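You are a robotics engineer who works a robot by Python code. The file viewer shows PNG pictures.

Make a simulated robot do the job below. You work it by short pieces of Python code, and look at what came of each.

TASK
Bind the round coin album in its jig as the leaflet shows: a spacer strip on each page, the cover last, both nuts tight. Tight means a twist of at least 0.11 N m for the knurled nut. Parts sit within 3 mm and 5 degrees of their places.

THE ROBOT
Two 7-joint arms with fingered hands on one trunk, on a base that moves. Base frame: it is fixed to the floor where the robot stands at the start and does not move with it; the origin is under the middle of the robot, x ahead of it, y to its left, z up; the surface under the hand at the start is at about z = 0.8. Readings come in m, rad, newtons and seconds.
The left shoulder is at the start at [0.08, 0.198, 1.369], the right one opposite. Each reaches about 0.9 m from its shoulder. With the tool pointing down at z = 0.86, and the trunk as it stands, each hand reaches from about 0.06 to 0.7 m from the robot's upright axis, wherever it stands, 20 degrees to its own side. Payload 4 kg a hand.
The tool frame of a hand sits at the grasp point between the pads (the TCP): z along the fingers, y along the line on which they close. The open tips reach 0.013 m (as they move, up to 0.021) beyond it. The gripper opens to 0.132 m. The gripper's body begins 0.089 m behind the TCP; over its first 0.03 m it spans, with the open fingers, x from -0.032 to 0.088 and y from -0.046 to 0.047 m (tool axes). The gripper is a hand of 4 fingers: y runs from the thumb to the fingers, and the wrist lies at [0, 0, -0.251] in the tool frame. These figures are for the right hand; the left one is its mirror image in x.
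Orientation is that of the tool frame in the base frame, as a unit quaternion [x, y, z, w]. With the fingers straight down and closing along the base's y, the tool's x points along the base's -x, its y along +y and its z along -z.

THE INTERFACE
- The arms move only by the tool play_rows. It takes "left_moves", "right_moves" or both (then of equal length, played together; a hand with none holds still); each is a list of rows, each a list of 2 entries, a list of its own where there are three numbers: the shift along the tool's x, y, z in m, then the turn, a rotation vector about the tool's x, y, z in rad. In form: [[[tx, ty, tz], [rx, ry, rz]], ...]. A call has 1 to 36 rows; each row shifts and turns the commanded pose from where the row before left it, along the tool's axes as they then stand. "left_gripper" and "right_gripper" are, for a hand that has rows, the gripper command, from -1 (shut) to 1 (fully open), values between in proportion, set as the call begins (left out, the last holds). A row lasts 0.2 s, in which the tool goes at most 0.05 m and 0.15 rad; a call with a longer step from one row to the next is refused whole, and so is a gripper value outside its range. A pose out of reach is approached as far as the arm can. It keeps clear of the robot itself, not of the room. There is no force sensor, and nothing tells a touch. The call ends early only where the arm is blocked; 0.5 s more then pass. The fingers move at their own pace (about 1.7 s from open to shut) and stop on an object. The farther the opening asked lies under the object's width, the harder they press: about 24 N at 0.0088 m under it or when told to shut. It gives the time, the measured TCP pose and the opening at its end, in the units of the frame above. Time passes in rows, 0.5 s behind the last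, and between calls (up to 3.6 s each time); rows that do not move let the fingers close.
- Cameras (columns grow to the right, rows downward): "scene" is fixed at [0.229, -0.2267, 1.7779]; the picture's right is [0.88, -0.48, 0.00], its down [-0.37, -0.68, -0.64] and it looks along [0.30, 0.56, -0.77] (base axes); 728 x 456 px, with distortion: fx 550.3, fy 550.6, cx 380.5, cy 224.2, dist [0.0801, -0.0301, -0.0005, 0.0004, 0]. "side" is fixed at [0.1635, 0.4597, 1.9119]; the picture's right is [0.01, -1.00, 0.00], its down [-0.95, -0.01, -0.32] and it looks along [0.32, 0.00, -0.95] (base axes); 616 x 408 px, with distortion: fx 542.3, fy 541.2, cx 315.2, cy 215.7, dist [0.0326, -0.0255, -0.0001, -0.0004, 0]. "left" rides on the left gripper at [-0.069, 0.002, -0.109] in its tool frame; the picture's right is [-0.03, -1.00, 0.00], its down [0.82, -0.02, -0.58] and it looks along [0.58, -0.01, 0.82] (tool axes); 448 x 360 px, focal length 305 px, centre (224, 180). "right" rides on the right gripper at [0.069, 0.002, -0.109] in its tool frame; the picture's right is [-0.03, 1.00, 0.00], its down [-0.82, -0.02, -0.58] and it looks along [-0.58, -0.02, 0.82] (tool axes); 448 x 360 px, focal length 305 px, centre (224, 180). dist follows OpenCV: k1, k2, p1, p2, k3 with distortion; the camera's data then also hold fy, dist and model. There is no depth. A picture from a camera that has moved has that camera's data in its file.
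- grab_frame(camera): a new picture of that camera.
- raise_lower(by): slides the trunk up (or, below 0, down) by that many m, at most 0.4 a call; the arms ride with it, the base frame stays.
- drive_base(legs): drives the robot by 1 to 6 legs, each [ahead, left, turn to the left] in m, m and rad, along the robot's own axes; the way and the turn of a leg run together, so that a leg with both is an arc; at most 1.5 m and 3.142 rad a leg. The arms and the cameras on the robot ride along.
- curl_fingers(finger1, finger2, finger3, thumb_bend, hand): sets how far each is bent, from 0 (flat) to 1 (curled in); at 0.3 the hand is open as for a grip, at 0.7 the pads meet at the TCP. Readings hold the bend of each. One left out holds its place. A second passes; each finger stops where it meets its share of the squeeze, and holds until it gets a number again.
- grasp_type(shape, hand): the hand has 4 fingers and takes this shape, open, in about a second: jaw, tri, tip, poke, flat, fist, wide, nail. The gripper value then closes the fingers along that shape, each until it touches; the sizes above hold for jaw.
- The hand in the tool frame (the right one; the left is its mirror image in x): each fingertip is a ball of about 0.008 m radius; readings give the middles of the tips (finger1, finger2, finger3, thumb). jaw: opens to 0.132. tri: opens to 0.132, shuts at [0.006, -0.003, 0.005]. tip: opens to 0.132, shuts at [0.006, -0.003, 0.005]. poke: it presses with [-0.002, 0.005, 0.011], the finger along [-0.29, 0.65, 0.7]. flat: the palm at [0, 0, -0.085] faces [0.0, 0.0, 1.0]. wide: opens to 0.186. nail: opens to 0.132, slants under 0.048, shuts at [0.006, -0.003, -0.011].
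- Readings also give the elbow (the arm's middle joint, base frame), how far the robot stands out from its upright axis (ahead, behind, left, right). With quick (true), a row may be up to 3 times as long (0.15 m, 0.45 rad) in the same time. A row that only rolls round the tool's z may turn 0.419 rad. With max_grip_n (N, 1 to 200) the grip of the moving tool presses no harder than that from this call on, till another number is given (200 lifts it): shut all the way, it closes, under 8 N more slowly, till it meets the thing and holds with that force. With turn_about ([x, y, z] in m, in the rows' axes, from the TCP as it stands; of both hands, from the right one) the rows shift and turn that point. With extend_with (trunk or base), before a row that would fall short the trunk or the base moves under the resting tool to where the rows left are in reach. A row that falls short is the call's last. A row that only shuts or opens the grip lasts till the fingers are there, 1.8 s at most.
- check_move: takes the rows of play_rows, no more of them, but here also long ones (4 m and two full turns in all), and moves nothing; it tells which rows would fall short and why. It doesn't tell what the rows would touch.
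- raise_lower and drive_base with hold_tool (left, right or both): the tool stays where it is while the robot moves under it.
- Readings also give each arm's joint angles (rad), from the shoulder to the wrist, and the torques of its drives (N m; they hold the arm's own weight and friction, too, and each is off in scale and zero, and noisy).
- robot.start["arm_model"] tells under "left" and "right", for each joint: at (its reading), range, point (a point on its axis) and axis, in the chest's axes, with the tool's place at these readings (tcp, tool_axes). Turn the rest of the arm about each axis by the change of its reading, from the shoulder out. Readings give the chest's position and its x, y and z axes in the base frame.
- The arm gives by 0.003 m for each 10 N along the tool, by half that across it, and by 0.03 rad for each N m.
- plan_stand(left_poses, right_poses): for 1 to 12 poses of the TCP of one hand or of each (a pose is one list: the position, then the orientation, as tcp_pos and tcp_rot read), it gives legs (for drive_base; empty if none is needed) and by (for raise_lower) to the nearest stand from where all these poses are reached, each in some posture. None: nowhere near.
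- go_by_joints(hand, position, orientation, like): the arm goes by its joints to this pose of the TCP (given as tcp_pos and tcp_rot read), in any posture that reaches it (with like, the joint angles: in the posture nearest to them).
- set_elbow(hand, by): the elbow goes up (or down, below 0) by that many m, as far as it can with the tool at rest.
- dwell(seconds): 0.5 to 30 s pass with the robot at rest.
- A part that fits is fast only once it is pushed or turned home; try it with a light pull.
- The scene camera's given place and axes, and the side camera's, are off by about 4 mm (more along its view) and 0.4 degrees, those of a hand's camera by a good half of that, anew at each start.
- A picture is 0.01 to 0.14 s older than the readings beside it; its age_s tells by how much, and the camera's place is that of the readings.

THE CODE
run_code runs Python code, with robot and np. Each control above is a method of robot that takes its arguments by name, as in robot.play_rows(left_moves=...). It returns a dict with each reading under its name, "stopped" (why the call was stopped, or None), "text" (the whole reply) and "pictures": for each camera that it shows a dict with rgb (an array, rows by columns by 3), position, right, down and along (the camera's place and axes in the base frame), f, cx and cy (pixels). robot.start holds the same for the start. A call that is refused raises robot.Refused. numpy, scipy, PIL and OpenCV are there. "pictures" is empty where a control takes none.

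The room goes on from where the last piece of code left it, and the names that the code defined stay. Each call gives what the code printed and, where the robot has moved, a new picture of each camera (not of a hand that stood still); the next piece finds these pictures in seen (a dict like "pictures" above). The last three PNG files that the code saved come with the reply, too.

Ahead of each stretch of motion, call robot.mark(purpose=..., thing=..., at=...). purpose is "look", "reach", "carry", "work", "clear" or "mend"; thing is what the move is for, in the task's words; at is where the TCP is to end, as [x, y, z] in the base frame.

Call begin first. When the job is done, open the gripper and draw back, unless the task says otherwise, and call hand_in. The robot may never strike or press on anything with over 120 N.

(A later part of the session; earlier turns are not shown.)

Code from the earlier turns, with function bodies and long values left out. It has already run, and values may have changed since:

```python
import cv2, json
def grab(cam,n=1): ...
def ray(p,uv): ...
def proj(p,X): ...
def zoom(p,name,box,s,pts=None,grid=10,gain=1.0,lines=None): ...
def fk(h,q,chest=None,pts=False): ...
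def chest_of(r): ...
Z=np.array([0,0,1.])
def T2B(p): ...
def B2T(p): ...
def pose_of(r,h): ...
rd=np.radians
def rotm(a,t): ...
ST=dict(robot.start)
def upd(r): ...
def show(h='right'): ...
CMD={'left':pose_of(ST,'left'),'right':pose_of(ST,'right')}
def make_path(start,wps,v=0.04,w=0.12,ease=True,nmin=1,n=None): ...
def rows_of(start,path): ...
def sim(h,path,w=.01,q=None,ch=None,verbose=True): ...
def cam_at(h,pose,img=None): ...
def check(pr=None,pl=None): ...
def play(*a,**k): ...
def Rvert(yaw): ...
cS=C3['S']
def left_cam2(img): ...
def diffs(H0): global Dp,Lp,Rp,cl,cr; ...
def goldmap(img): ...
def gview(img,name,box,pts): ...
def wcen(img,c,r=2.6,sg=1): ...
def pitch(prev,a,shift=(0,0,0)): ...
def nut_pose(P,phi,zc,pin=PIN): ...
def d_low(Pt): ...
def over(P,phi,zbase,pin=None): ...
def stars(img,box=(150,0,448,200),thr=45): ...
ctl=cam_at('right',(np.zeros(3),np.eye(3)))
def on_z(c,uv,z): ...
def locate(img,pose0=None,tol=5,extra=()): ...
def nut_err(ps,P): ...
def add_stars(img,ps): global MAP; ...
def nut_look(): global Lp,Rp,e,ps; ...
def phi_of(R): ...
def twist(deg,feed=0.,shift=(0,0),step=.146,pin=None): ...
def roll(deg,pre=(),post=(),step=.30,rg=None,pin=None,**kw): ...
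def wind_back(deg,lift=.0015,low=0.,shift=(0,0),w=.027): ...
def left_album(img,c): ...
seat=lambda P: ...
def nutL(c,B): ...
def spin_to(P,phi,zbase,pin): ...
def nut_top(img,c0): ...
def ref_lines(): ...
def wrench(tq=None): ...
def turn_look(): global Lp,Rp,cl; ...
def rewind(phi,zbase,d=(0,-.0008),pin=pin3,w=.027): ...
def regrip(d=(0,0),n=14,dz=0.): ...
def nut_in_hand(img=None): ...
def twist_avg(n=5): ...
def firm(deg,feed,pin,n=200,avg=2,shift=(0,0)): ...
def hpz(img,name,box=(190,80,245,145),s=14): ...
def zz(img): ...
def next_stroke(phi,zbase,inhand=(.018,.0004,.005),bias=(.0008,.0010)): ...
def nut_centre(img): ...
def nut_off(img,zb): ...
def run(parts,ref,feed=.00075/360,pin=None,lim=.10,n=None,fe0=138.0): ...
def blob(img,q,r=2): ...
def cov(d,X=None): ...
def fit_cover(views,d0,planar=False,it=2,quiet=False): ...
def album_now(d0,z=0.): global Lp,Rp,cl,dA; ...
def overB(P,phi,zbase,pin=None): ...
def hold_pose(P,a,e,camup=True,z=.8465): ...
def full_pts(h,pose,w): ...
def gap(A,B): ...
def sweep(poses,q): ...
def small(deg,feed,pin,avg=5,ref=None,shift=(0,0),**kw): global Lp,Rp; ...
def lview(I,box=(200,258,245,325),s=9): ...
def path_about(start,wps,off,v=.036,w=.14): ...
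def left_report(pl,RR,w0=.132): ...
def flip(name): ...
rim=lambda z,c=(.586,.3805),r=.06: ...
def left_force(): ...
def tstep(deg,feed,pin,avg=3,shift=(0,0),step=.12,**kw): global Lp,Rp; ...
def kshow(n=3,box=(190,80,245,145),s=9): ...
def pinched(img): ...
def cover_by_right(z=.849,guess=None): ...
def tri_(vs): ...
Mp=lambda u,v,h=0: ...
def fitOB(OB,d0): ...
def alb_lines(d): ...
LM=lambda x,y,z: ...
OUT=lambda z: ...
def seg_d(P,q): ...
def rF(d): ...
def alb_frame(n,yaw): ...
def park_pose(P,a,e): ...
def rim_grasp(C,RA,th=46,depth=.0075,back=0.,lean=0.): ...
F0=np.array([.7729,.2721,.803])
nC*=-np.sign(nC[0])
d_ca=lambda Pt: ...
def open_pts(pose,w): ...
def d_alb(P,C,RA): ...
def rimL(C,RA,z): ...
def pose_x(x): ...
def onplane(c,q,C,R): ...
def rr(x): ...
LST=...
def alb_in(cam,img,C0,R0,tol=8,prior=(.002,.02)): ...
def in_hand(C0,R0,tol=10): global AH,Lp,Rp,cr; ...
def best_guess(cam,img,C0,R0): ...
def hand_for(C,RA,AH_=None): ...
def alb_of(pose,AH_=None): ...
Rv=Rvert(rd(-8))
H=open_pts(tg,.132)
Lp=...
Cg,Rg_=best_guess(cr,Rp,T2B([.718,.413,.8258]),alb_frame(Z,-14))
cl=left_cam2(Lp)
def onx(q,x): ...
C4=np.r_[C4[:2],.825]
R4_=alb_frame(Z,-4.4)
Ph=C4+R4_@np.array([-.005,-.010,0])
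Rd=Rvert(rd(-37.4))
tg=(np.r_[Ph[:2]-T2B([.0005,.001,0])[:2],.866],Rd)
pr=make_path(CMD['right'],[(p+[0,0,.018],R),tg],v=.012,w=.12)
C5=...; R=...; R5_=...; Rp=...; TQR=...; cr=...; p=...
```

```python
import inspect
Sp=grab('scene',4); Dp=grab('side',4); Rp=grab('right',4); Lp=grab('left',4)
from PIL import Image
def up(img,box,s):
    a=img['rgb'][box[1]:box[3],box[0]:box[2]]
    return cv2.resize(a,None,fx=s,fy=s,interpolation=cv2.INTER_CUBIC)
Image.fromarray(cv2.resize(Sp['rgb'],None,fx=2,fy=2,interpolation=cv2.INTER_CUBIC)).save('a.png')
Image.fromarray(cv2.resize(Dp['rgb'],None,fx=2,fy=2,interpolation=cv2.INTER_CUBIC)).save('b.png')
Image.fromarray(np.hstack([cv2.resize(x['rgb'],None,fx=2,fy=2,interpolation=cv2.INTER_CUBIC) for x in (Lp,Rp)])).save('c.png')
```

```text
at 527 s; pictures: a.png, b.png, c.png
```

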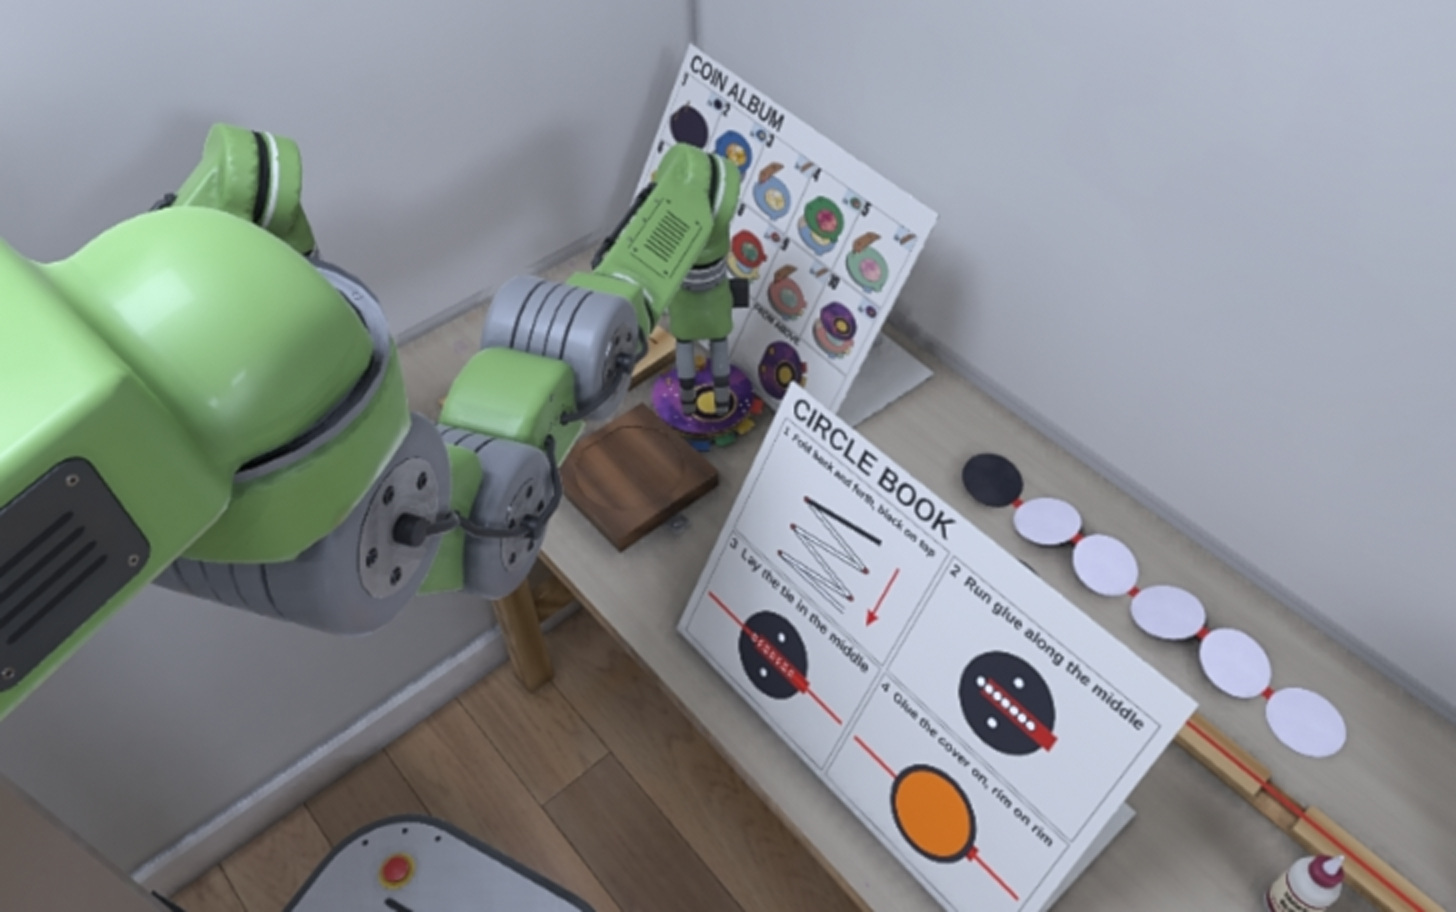

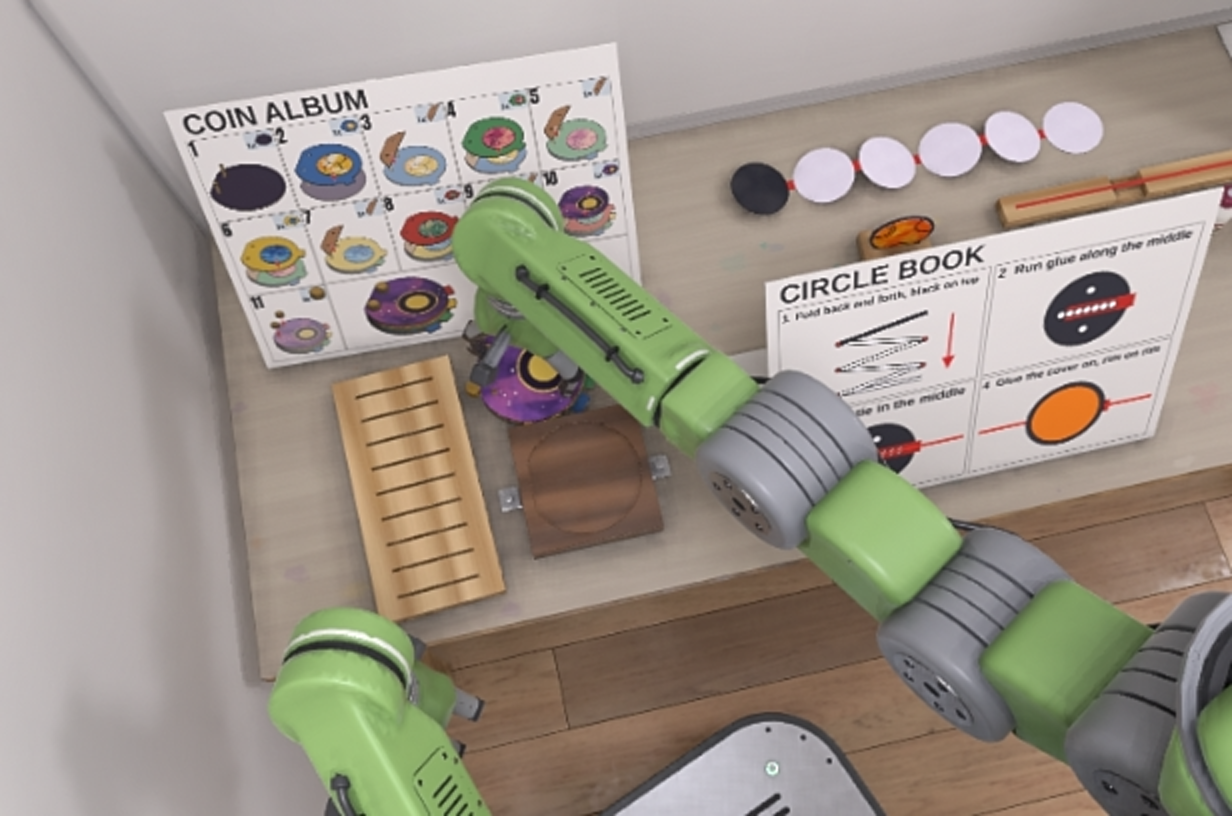

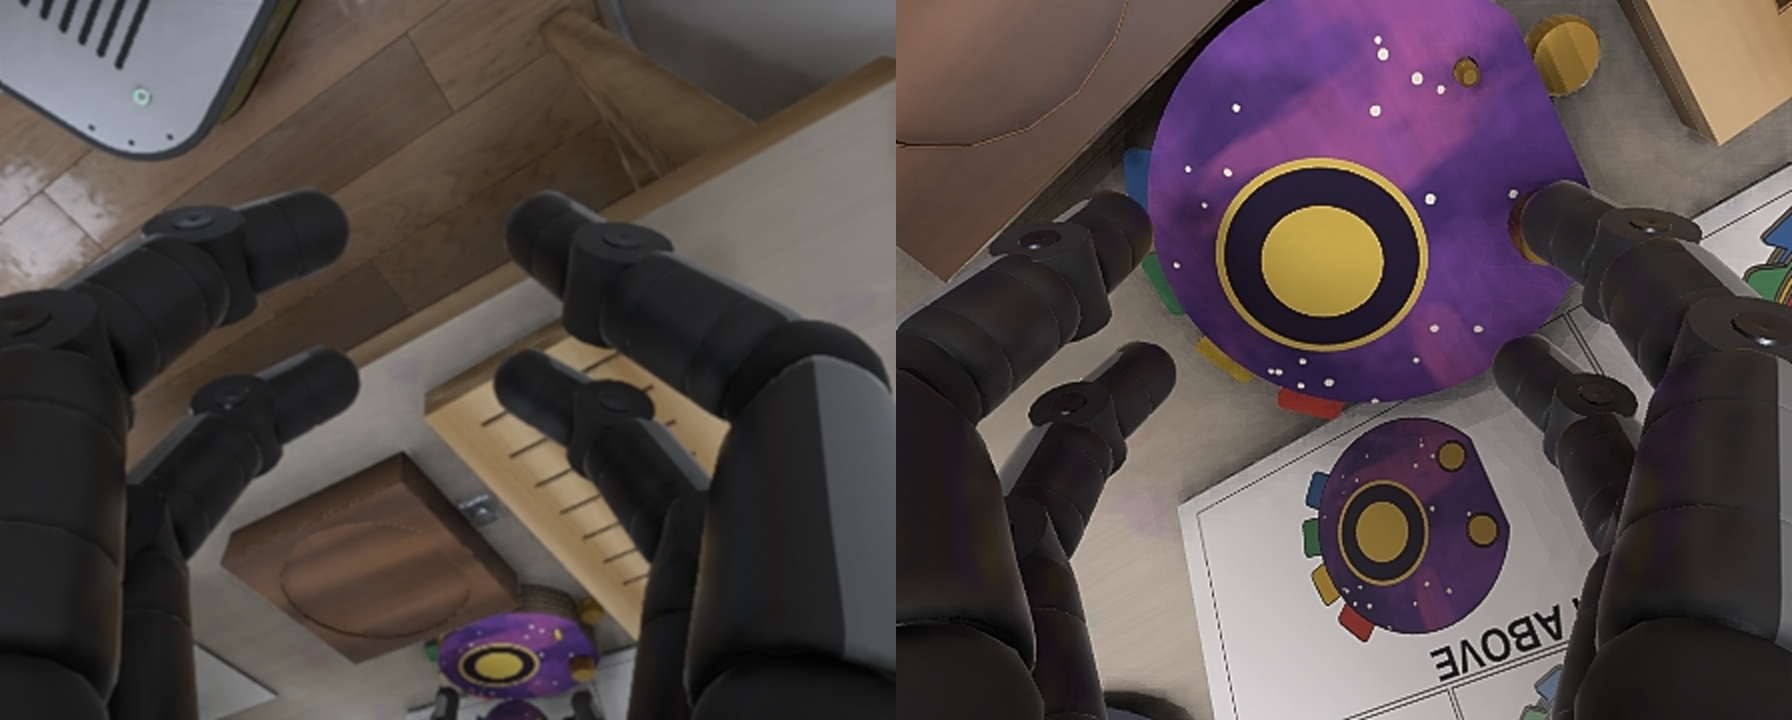

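```python
upd(robot.dwell(seconds=.5)); print(ST['right_bend'],ST['right_fingertips']); show()
C6,R6=in_hand(C5,R5_)
def alb_print(C,R): x=B2T(R[:,0]); print('album centre',np.round(B2T(C),4),'yaw %.1f'%np.degrees(np.arctan2(x[1],x[0])),'normal',np.round(B2T(R[:,2]),3))
alb_print(C6,R6)
p,R=pose_of(ST,'right'); print(np.round(((np.array(ST['right_fingertips'])@R.T+p-C6)@R6)*1e3,1))
print(np.round(B2T(CMD['right'][0]),4),phi_of(CMD['right'][1]))
```

```text
[0.52, 0.52, 0.52, 0.54] [[0.0179, 0.0388, 0.0062], [-0.0176, 0.0367, 0.0064], [-0.0172, -0.0378, 0.007], [0.019, -0.0348, 0.0062]]
right t 527.2 tcp [0.7143 0.4047 0.869 ] z [-0.     0.004 -1.   ] x [-0.793  0.609  0.003] w 0.0572 q [-0.192, 0.649, 0.593, 0.209, 0.541, -1.742, 0.155]
16 stars, rms px 0.09 moved mm [ 0.  -0.1 -0.1] deg [-0.1  0.  -0. ]
tips: radius, angle, depth [[33.1, 87.7, 40.2], [32.1, 21.6, 40.2], [51.5, -102.8, 39.2], [48.7, -145.1, 39.8]]
centre in tool [ 1.  10.2 46.4] normal [-0.004  0.006 -1.   ] x [-0.836  0.549  0.007]
album centre [0.7197 0.4136 0.8227] yaw -4.3 normal [ 0.007 -0.003  1.   ]
[[  1.3  33.1  40.2]
 [ 29.8  11.8  40.2]
 [-11.4 -50.2  39.2]
 [-40.  -27.8  39.8]]
[0.7144 0.4026 0.866 ] -37.4
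at 527 s; pictures: scene, right, side
```

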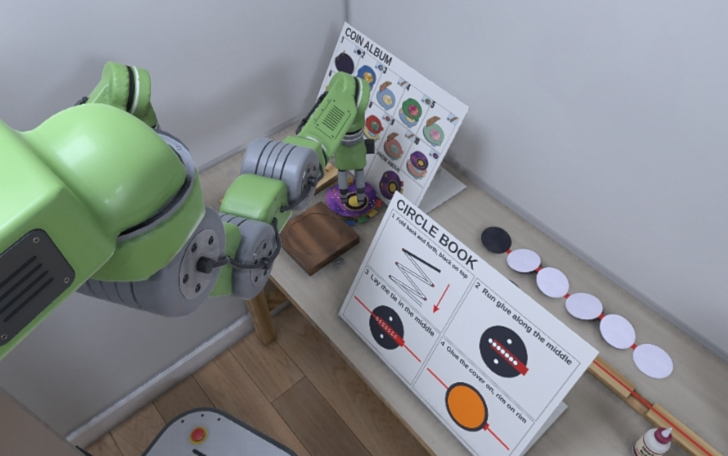

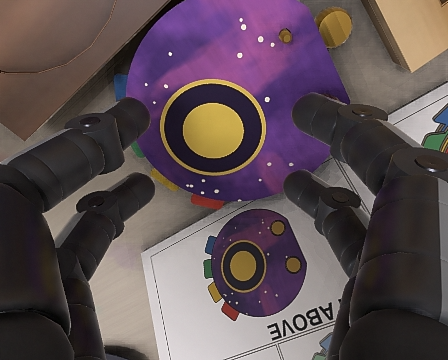

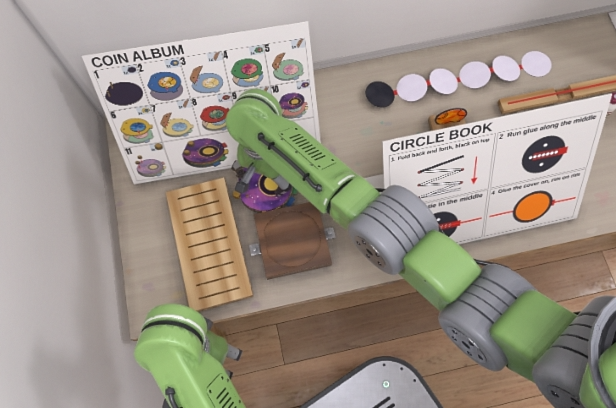

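```python
p,R=CMD['right']
pa=[(p-[0,0,d],R) for d in (.006,.014,.021,.026,.029,.031,.032)]
robot.mark(purpose='mend',thing='coin album',at=pa[-1][0].tolist())
play(right=pa)
print(ST['right_bend'],ST['right_fingertips'],np.round(np.array(ST['right_joint torques'])-TQR,2))
C7,R7=in_hand(C6,R6); alb_print(C7,R7)
```

```text
right n 7 err mm [0.4 0.7 5.2] mrad [ 4.  0. -2.] w 0.0541 q [-0.19, 0.721, 0.438, 0.213, 0.494, -1.634, 0.108] t 528.7
[0.54, 0.54, 0.54, 0.54] [[0.0185, 0.0346, 0.0051], [-0.0182, 0.0342, 0.0051], [-0.0182, -0.0347, 0.005], [0.02, -0.034, 0.0057]] [-0.38 -0.42 -0.94 -0.06  0.07  0.06 -0.04]
14 stars, rms px 0.21 moved mm [ 0.2 -1.2  1. ] deg [-0.  0. -0.]
tips: radius, angle, depth [[29.6, 92.0, 10.6], [30.8, 17.3, 10.7], [49.2, -99.8, 10.4], [48.1, -146.0, 9.5]]
centre in tool [ 1.4 10.3 15.6] normal [-0.004  0.006 -1.   ] x [-0.836  0.549  0.007]
album centre [0.72   0.4125 0.8237] yaw -4.3 normal [ 0.007 -0.002  1.   ]
at 529 s; pictures: scene, right, side
```

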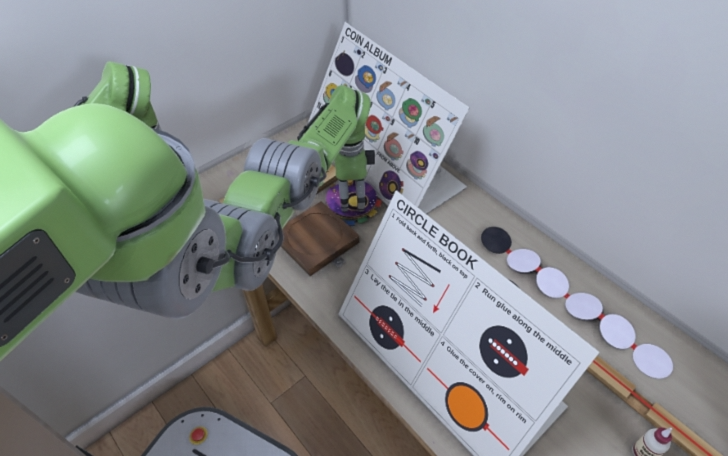

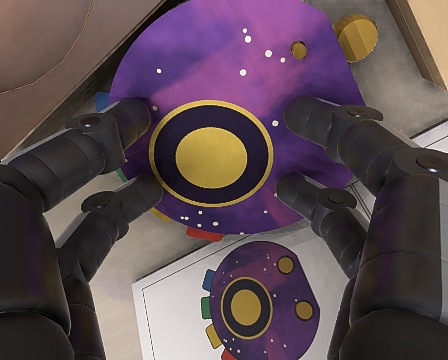

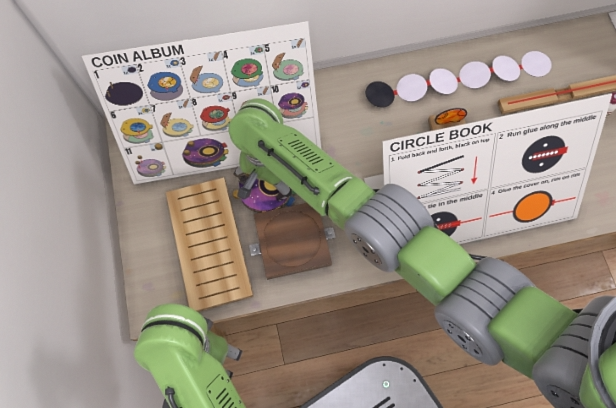

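```python
TQ1=np.array(ST['right_joint torques'])
p,R=CMD['right']
pa=[(p-[0,0,d],R) for d in (.002,.004,.005)]
robot.mark(purpose='mend',thing='coin album',at=pa[-1][0].tolist())
play(right=pa)
print(ST['right_bend'],ST['right_fingertips'],np.round(np.array(ST['right_joint torques'])-TQ1,2))
C7,R7=in_hand(C7,R7); alb_print(C7,R7)
```

```text
right n 3 err mm [0.9 2.9 7.6] mrad [ 4.  0. -2.] w 0.0539 q [-0.19, 0.742, 0.407, 0.211, 0.487, -1.618, 0.101] t 529.5
[0.54, 0.54, 0.54, 0.54] [[0.0185, 0.0346, 0.0051], [-0.0182, 0.0342, 0.0051], [-0.0182, -0.0347, 0.005], [0.0189, -0.0343, 0.0045]] [ 1.34 -3.56 -3.43 -3.17 -0.13 -0.04  0.07]
13 stars, rms px 0.17 moved mm [-0.   2.1 -0.4] deg [-0.  -0.   0.1]
tips: radius, angle, depth [[29.7, 90.7, 8.4], [31.4, 17.0, 8.5], [49.0, -99.2, 8.1], [47.5, -144.4, 8.5]]
centre in tool [ 1.9  9.9 13.4] normal [-0.003  0.006 -1.   ] x [-0.835  0.55   0.006]
album centre [0.7199 0.4146 0.8233] yaw -4.2 normal [ 0.006 -0.001  1.   ]
at 530 s; pictures: scene, side
```

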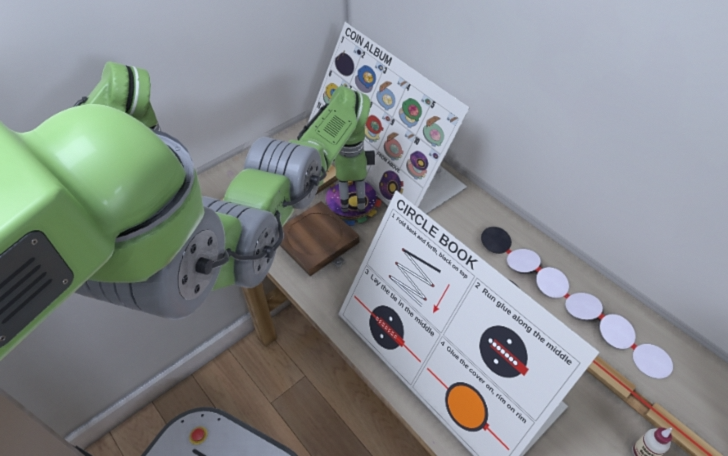

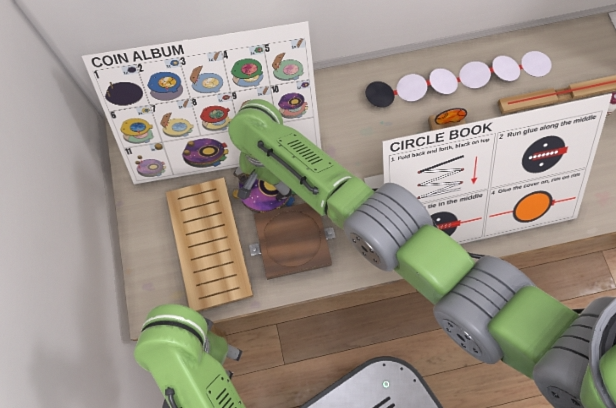

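```python
AHd=AH
def drag(du,dv,deg,n,dz=0.):
    p,R=CMD['right']; c=p+R@AHd[0]; out=[]
    for k in np.arange(1,n+1)/n:
        Rk=rotm(Z,rd(deg)*k)@R; out.append((c+T2B([du*k,dv*k,dz*k])-Rk@AHd[0],Rk))
    return out
pa=drag(-.001,-.012,8,4,-.0005)
if check(pa):
    robot.mark(purpose='mend',thing='coin album',at=pa[-1][0].tolist())
    play(right=pa)
    print(ST['right_bend'],ST['right_fingertips'],np.round(np.array(ST['right_joint torques'])-TQ1,2))
    Rp=grab('right',4); cr=cam_at('right',pose_of(ST,'right')); g=best_guess(cr,Rp,*alb_of(pose_of(ST,'right'),AHd))
    C7,R7=in_hand(*g); alb_print(C7,R7)
```

```text
every row is in reach
right n 4 err mm [1.5 1.6 8.7] mrad [ 1.  2. -0.] w 0.0537 q [-0.173, 0.698, 0.445, 0.236, 0.497, -1.646, -0.047] t 535.0
[0.54, 0.54, 0.54, 0.54] [[0.0185, 0.0346, 0.0051], [-0.0176, 0.0345, 0.0052], [-0.018, -0.034, 0.0054], [0.0189, -0.0343, 0.0045]] [ 1.47 -6.16 -4.03 -4.41 -0.21 -0.1   0.05]
4 stars, rms px 1.52 moved mm [-0.3 -0.  -0.5] deg [-0.6  2.3 -0.6]
tips: radius, angle, depth [[27.6, 87.1, 9.0], [30.6, 10.7, 10.1], [50.3, -102.6, 7.6], [48.7, -146.3, 7.3]]
centre in tool [ 3.2 11.5 13.9] normal [-0.033  0.034 -0.999] x [-0.796  0.604  0.047]
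album centre [0.719  0.4032 0.8234] yaw 7.8 normal [0.047 0.013 0.999]
at 536 s; pictures: scene, right, side
```

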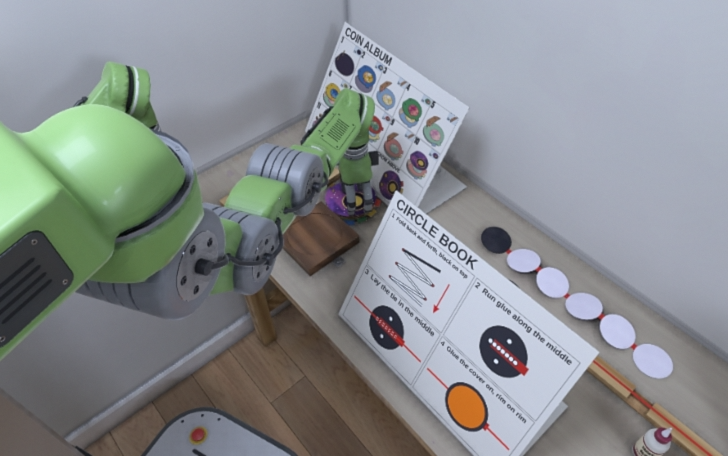

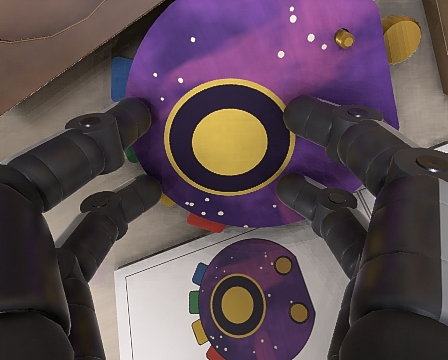

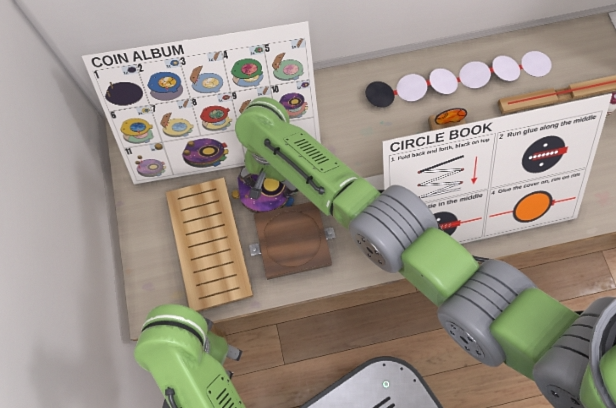

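```python
def wide_guess(cam,img,C0,R0,span=.02,ang=20):
    S=stars(img); best=None
    from scipy.spatial import cKDTree
    tr=cKDTree(S)
    for a in np.radians(np.arange(-ang,ang+.1,1.5)):
        Rr=rotm(Z,a)@R0; L=LST@Rr.T
        for dx in np.arange(-span,span+1e-6,.002):
            for dy in np.arange(-span,span+1e-6,.002):
                C=C0+np.array([dx,dy,0]); P=proj(cam,C+L); sc=np.minimum(tr.query(P)[0],7).sum()
                if best is None or sc<best[0]: best=(sc,C,Rr)
    return best[1:]
g=wide_guess(cr,Rp,C6,alb_frame(Z,0))
C7,R7=in_hand(*g); alb_print(C7,R7)
zoom(Rp,'a.png',(0,0,448,360),3,grid=0,gain=1.2,lines=[proj(cr,rimL(C7,R7,0))])
```

```text
13 stars, rms px 0.09 moved mm [-1.5 -0.   1.4] deg [-0.2  0.5 -1.2]
tips: radius, angle, depth [[17.3, 98.6, 8.1], [30.2, 3.7, 8.2], [60.5, -88.1, 7.5], [55.3, -125.0, 8.2]]
centre in tool [ 9.  20.1 13.2] normal [-0.004  0.007 -1.   ] x [-0.909  0.417  0.007]
album centre [0.7182 0.4136 0.8241] yaw -4.7 normal [0.009 0.003 1.   ]
at 541 s; pictures: a.png
```

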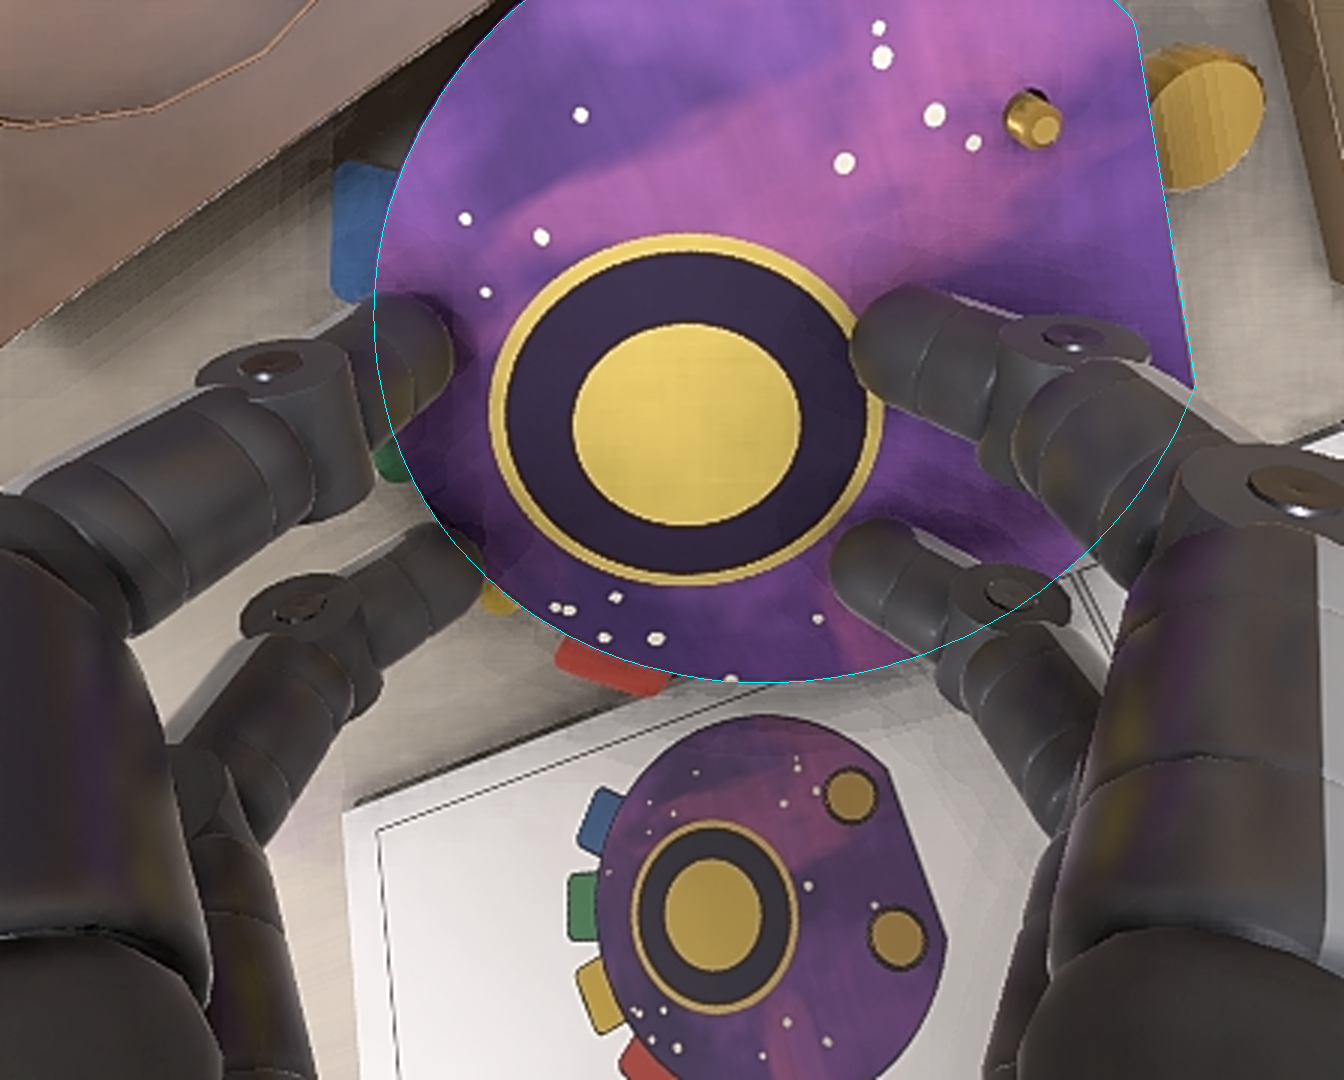

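```python
CA=C7.copy(); CA[2]=.8241; RA=alb_frame(Z,-4.6)
print('leaflet plane',np.round(B2T(F0),4),np.round(B2T(nC),3))
def tabs(C,RA):
    o=[]
    for a0,a1,z in((-138,-121,-.0204),(-112,-95,-.0153),(-86,-69,-.0102),(-59,-43,-.0051)):
        for a in(a0,a1): o.append(C+RA@np.array([.0716*np.cos(rd(a)),.0716*np.sin(rd(a)),z-.002]))
    return np.array(o)
for cu,cv,yw in((.7182,.4136,-4.6),(.717,.38,22),(.717,.376,25),(.7165,.376,25)):
    C=T2B([cu,cv,.8245]); R_=alb_frame(Z,yw); print(cu,cv,yw,'rim to leaflet mm %.1f'%(1e3*d_ca(rimL(C,R_,-.0245)).min()),'tabs %.1f'%(1e3*d_ca(tabs(C,R_)).min()),'tab u min',B2T(tabs(C,R_))[:,0].min().round(4))
p,R=CMD['right']; Rc=Rvert(rd(-4.6)); print(phi_of(Rc))
tgt=CA+RA@np.array([-.0015,.0405,0]); 
pe=np.array([tgt[0],tgt[1],.8545])-T2B([.0008,.0018,0])
pa=make_path((p,R),[(p+[0,0,.012],R),(p+[0,0,.026]+.15*(pe-p)*[1,1,0],R),(pe,Rc)],v=.02,w=.12)
if check(pa):
    robot.mark(purpose='mend',thing='coin album',at=pa[-1][0].tolist())
    play(right=pa)
    upd(robot.curl_fingers(finger1=.65,thumb_bend=.65,finger2=.62,finger3=.62,hand='right'))
    print(ST['right_bend'],ST['right_fingertips'])
    C8,R8=in_hand(CA,RA); alb_print(C8,R8)
    p,R=pose_of(ST,'right'); print(np.round(((np.array(ST['right_fingertips'])@R.T+p-C8)@R8)*1e3,1))
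```

```text
leaflet plane [0.8158 0.077  0.803 ] [-0.839  0.263  0.476]
0.7182 0.4136 -4.6 rim to leaflet mm 116.4 tabs 123.0 tab u min 0.6613
0.717 0.38 22 rim to leaflet mm 108.5 tabs 106.7 tab u min 0.6856
0.717 0.376 25 rim to leaflet mm 107.5 tabs 105.5 tab u min 0.689
0.7165 0.376 25 rim to leaflet mm 107.9 tabs 106.0 tab u min 0.6885
-4.599999999999999
every row is in reach
right n 7 err mm [-1.1  0.1  4.5] mrad [-2.  2.  0.] w 0.0535 q [-0.26, 1.161, -0.136, 0.288, 0.461, -1.564, -0.428] t 546.5
[0.65, 0.62, 0.62, 0.66] [[0.0173, 0.0156, 0.005], [-0.0181, 0.0222, 0.0049], [-0.0178, -0.0222, 0.0059], [0.0199, -0.0158, 0.0065]]
11 stars, rms px 0.07 moved mm [-0.7 -0.4 -0.6] deg [ 0.1  0.3 -1. ]
tips: radius, angle, depth [[58.3, 110.9, 29.7], [63.3, 76.8, 29.9], [22.8, 49.2, 29.1], [32.5, 134.9, 28.4]]
centre in tool [ -2.5 -39.1  35. ] normal [-0.003 -0.004 -1.   ] x [-1.    -0.017  0.004]
album centre [0.7175 0.4132 0.8235] yaw -5.6 normal [ 0.005 -0.002  1.   ]
[[-20.8  54.4  29.7]
 [ 14.4  61.6  29.9]
 [ 14.9  17.2  29.1]
 [-22.9  23.   28.4]]
at 547 s; pictures: scene, right, side
```

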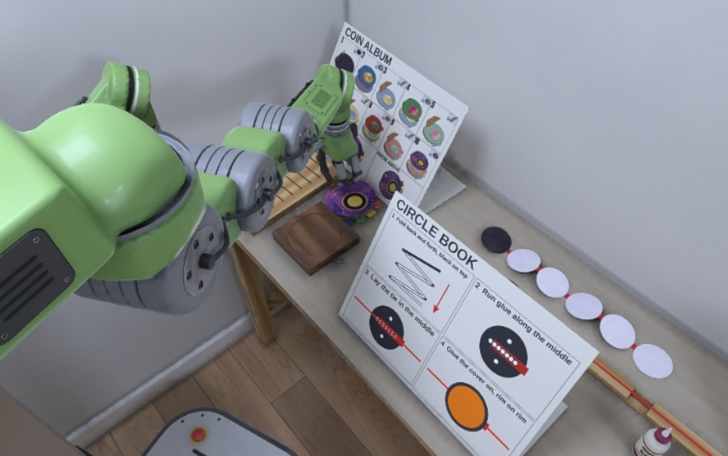

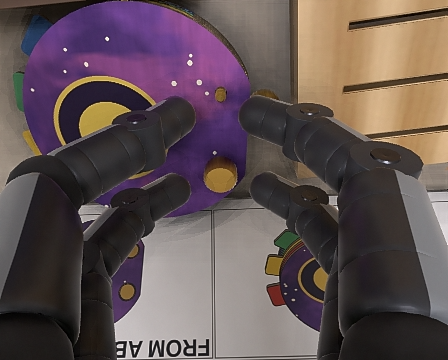

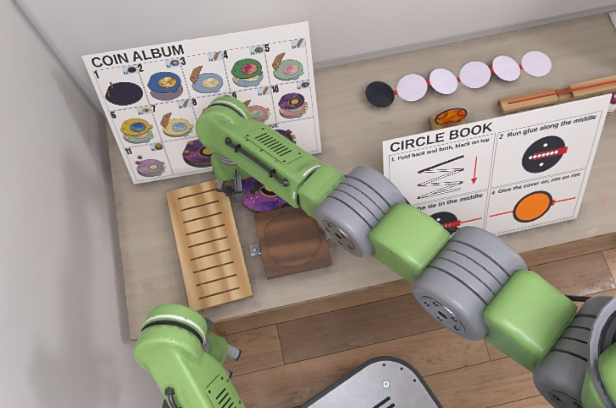

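```python
for cu,cv,yw in((.7175,.4132,-5.6),(.717,.38,22),(.717,.376,25),(.7165,.376,25)):
    C=T2B([cu,cv,.8245]); R_=alb_frame(Z,yw); print(cu,cv,yw,'rim to leaflet mm %.1f'%(1e3*d_ca(B2T(rimL(C,R_,-.0245))).min()),'tabs %.1f'%(1e3*d_ca(B2T(tabs(C,R_))).min()))
t=np.linspace(0,2*np.pi,40)
circ=lambda x,y,z,r: C8+(np.c_[x+r*np.cos(t),y+r*np.sin(t),z+0*t])@R8.T
zoom(Rp,'a.png',(150,60,320,220),7,grid=10,gain=1.2,lines=[proj(cr,circ(.0217,.0406,.012,.0094)),proj(cr,circ(-.0215,.0404,.0075,.0025)),proj(cr,circ(-.0215,.0404,0,.003))])
sim('right',[CMD['right']]); print(ST['right_elbow'])
```

```text
0.7175 0.4132 -5.6 rim to leaflet mm 1.9 tabs 18.5
0.717 0.38 22 rim to leaflet mm 0.6 tabs 1.6
0.717 0.376 25 rim to leaflet mm 0.3 tabs 0.4
0.7165 0.376 25 rim to leaflet mm 0.8 tabs 0.9
right rows 1 ik err 0.0028 leaflet clr 0.138 q end [-0.26  1.17 -0.2   0.35  0.46 -1.56 -0.43] qmin [-0.26  1.17 -0.2   0.35  0.46 -1.56 -0.43] qmax [-0.26  1.17 -0.2   0.35  0.46 -1.56 -0.43]
[0.3977, 0.3951, 1.2252]
at 547 s; pictures: a.png
```

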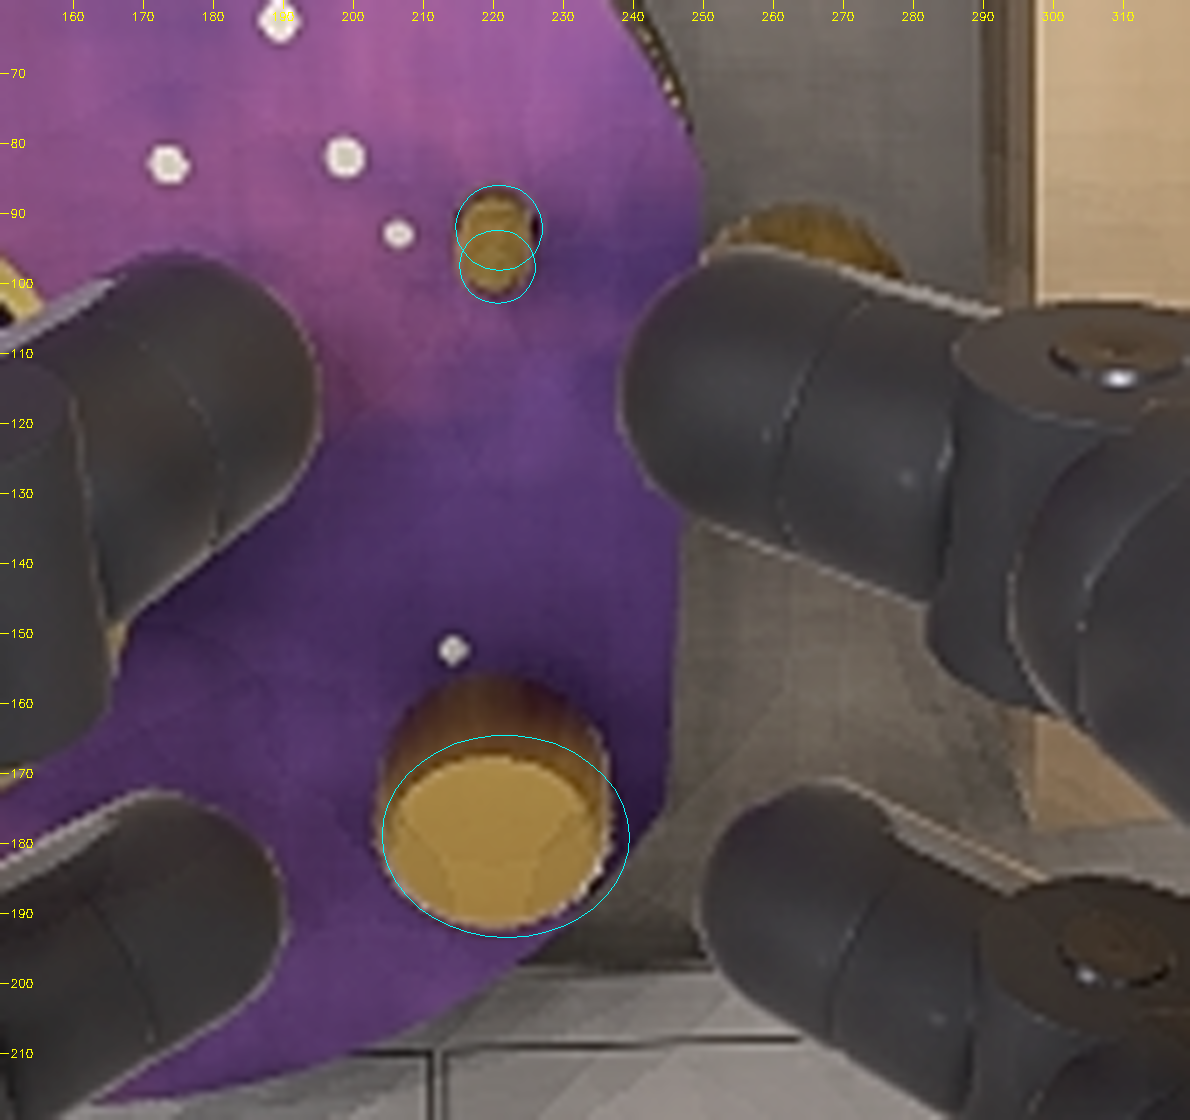

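```python
p,R=CMD['right']; d=R8@np.array([.0022,.0009,0]); R2=rotm(Z,rd(-.8))@R
pa=[(p+d*k-[0,0,z],R2) for k,z in((.6,.004),(1,.011),(1,.016),(1,.0195),(1,.021))]
robot.mark(purpose='mend',thing='coin album',at=pa[-1][0].tolist())
play(right=pa)
print(ST['right_bend'],ST['right_fingertips'],np.round(np.array(ST['right_joint torques']),2))
C8,R8=in_hand(C8,R8); alb_print(C8,R8)
p,R=pose_of(ST,'right'); print(np.round(((np.array(ST['right_fingertips'])@R.T+p-C8)@R8)*1e3,1))
```

```text
right n 5 err mm [-3.2 -0.5 25.6] mrad [-3.  5. 12.] w 0.0175 q [-0.26, 1.187, -0.147, 0.251, 0.452, -1.541, -0.435] t 548.4
Traceback (most recent call last):
  File "code333", line 5, in <module>
    play(right=pa)
    ~~~~^^^^^^^^^^
  File "code62", line 24, in play
    raise Halt(msg)
Halt: right hand out of reach, approached as far as the arm can: row 1 (row 1: the arm is stretched; short by 0.005 m and 0.017 rad)
at 548 s; pictures: scene, side
```

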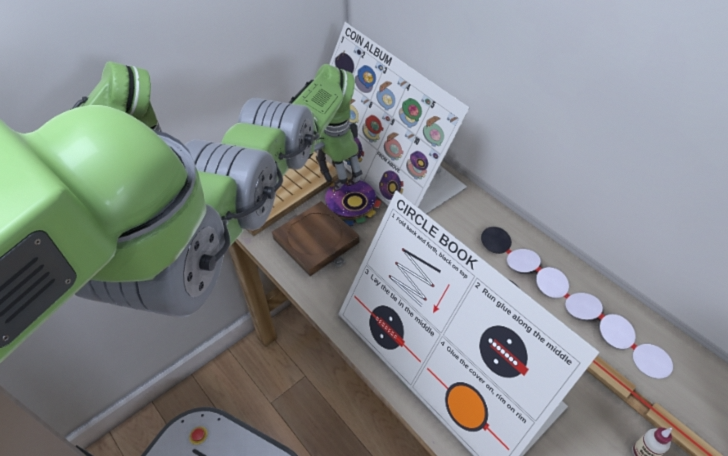

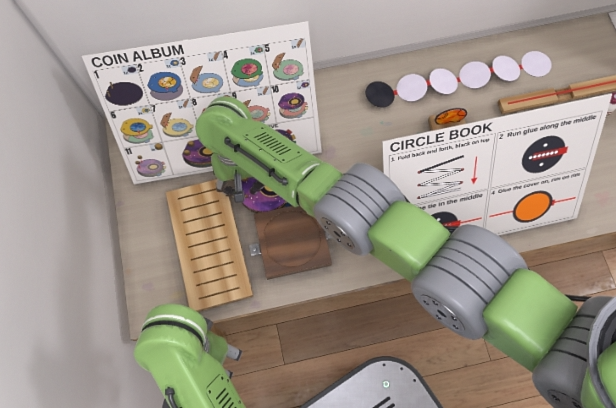

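```python
print(ST['text'][:600]); show(); print(np.round(B2T(CMD['right'][0]),4))
```

```text
time: 548.4
left_tcp_pos: [0.2267, 0.6433, 0.9577]
left_tcp_rot: [0.984, -0.176, -0.003, 0.0]
left_grip_width: 0.0294
left_shape: jaw
left_bend: [0.61, 0.61, 0.61, 0.61]
left_fingertips: [[-0.0181, 0.023, 0.005], [0.0178, 0.0234, 0.0051], [0.0182, -0.0236, 0.005], [-0.0197, -0.0226, 0.0053]]
left_joint angles: [-0.059, -0.915, 1.592, 1.255, 2.143, 2.513, -0.307]
left_joint torques: [-0.16, 4.03, 11.67, 6.25, -0.1, 0.06, -0.1]
left_elbow: [-0.0321, 0.4902, 1.1369]
right_tcp_pos: [0.5874, 0.6128, 0.8591]
right_tcp_rot: [-0.081, 0.997, -0.002, -0.002]
right_grip_width: 0.0175
right_shape: fingers
right t 548.4 tcp [0.7182 0.4525 0.8591] z [-0.005 -0.003 -1.   ] x [-0.997  0.082  0.004] w 0.0175 q [-0.26, 1.187, -0.147, 0.251, 0.452, -1.541, -0.435]
[0.7182 0.4525 0.8591]
at 548 s; pictures: none, as the robot has not moved
```

```python
q=np.array(ST['right_joint angles']); ch=chest_of(ST)
def wrist_dist(pose,dz):
    p,R,Pj,Aj=fk('right',q,ch,True); sh=Pj[1]+[0,0,dz]; w=pose[0]+pose[1]@(R.T@(Pj[5]-p)); return np.linalg.norm(w-sh)
cand={'now':pose_of(ST,'right'),'cage':(T2B([.7205,.4535,.838]),Rvert(rd(-5))),
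      'nut1 pairA phi0':over(T2B([.717,.477,0]),0,.80),'nut1 phi90':over(T2B([.717,.477,0]),90,.80),'nut1 phi-90':over(T2B([.717,.477,0]),-90,.80),
      'rim':rim_grasp(T2B([.7165,.378,.8245]),alb_frame(Z,23),43,.011),'jig':rim_grasp(T2B([.5866,.3808,.847]),alb_frame(Z,0),43,.011)}
for k,v in cand.items(): print(k,[round(wrist_dist(v,dz),3) for dz in(0,-.05,-.08,-.1,-.13)])
```

```text
now [np.float64(0.65), np.float64(0.633), np.float64(0.625), np.float64(0.62), np.float64(0.614)]
cage [np.float64(0.658), np.float64(0.641), np.float64(0.632), np.float64(0.626), np.float64(0.619)]
nut1 pairA phi0 [np.float64(0.691), np.float64(0.673), np.float64(0.663), np.float64(0.657), np.float64(0.65)]
nut1 phi90 [np.float64(0.687), np.float64(0.668), np.float64(0.658), np.float64(0.652), np.float64(0.645)]
nut1 phi-90 [np.float64(0.669), np.float64(0.65), np.float64(0.64), np.float64(0.634), np.float64(0.626)]
rim [np.float64(0.628), np.float64(0.607), np.float64(0.597), np.float64(0.591), np.float64(0.582)]
jig [np.float64(0.521), np.float64(0.499), np.float64(0.487), np.float64(0.48), np.float64(0.472)]
at 548 s; pictures: none, as the robot has not moved
```

```python
robot.mark(purpose='mend',thing='coin album',at=list(ST['right_tcp_pos']))
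r=upd(robot.raise_lower(by=-.08,hold_tool='right')); print(r['stopped'],[l for l in r['text'].split('\n') if 'short' in l or 'stop' in l]); show(); show('left'); print(ST['chest position'],ST['right_elbow'])
for h in('left','right'): CMD[h]=pose_of(ST,h)
C8,R8=in_hand(C8,R8); alb_print(C8,R8)
p,R=pose_of(ST,'right'); print(np.round(((np.array(ST['right_fingertips'])@R.T+p-C8)@R8)*1e3,1)); sim('right',[CMD['right']])
```

```text
None []
right t 550.0 tcp [0.7188 0.4524 0.86  ] z [-0.002 -0.002 -1.   ] x [-0.997  0.082  0.002] w 0.0175 q [-0.258, 1.567, -0.419, 0.01, 0.387, -1.37, -0.501]
left t 550.0 tcp [0.3757 0.5693 0.9098] z [-0.005  0.002 -1.   ] x [ 0.826 -0.563 -0.006] w 0.0294 q [-0.059, -0.897, 1.562, 1.267, 2.143, 2.512, -0.305]
[0.0142, 0.2843, 1.3038] [0.4126, 0.4118, 1.2665]
11 stars, rms px 0.08 moved mm [0.9 0.9 0.9] deg [-0.1  0.1 -0.2]
tips: radius, angle, depth [[57.5, 111.6, 30.4], [60.4, 76.1, 30.8], [21.9, 48.2, 29.8], [32.0, 136.6, 29.0]]
centre in tool [ -2.8 -38.2  35.6] normal [-0.004 -0.002 -1.   ] x [-1.    -0.018  0.005]
album centre [0.7184 0.4141 0.8244] yaw -5.7 normal [ 0.007 -0.001  1.   ]
[[-21.2  53.4  30.4]
 [ 14.5  58.6  30.8]
 [ 14.6  16.3  29.8]
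 [-23.2  22.   29. ]]
right rows 1 ik err 0.0001 leaflet clr 0.155 q end [-0.26  1.55 -0.42  0.05  0.4  -1.4  -0.49] qmin [-0.26  1.55 -0.42  0.05  0.4  -1.4  -0.49] qmax [-0.26  1.55 -0.42  0.05  0.4  -1.4  -0.49]
at 550 s; pictures: scene, left, side
```

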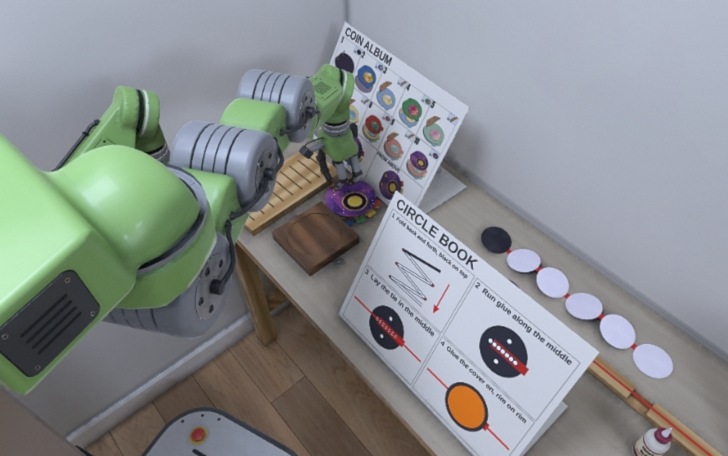

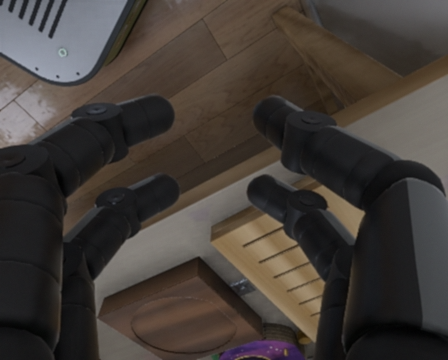

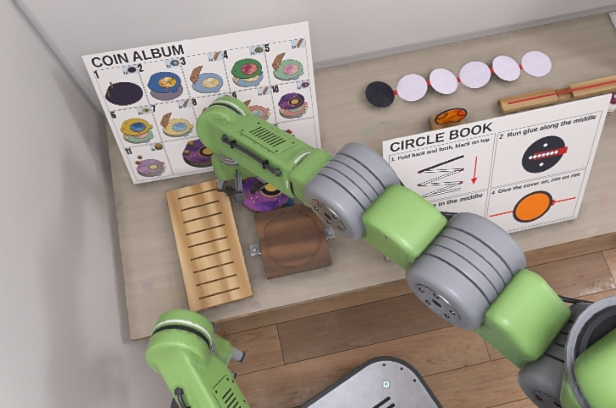

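```python
print(ST['trunk travel left (down, up)'])
q=np.array(ST['right_joint angles']); ch=chest_of(ST); print(wrist_dist(pose_of(ST,'right'),0))
p,R,Pj,Aj=fk('right',q,ch,True); print(np.round(B2T(Pj),3))
p,R=CMD['right']; d=R8@np.array([.002,.0022,0]); R2=rotm(Z,rd(-.9))@R
pa=[(p+d*k-[0,0,z],R2) for k,z in((.6,.004),(1,.011),(1,.016),(1,.0195),(1,.021))]
print(robot.check_move(right_moves=rows_of(CMD['right'],pa))['text'][:800])
```

```text
[-0.711, 0.129]
0.6334969657183459
[[0.222 0.111 1.404]
 [0.222 0.111 1.304]
 [0.361 0.206 1.303]
 [0.499 0.301 1.267]
 [0.561 0.343 1.195]
 [0.718 0.45  1.111]
 [0.718 0.45  1.041]]
every row is in reach
right fingertips at the last pose, as now bent (base frame): [[0.569, 0.629, 0.833], [0.604, 0.639, 0.833], [0.61, 0.598, 0.832], [0.573, 0.597, 0.832]]
at 550 s; pictures: scene, side
```

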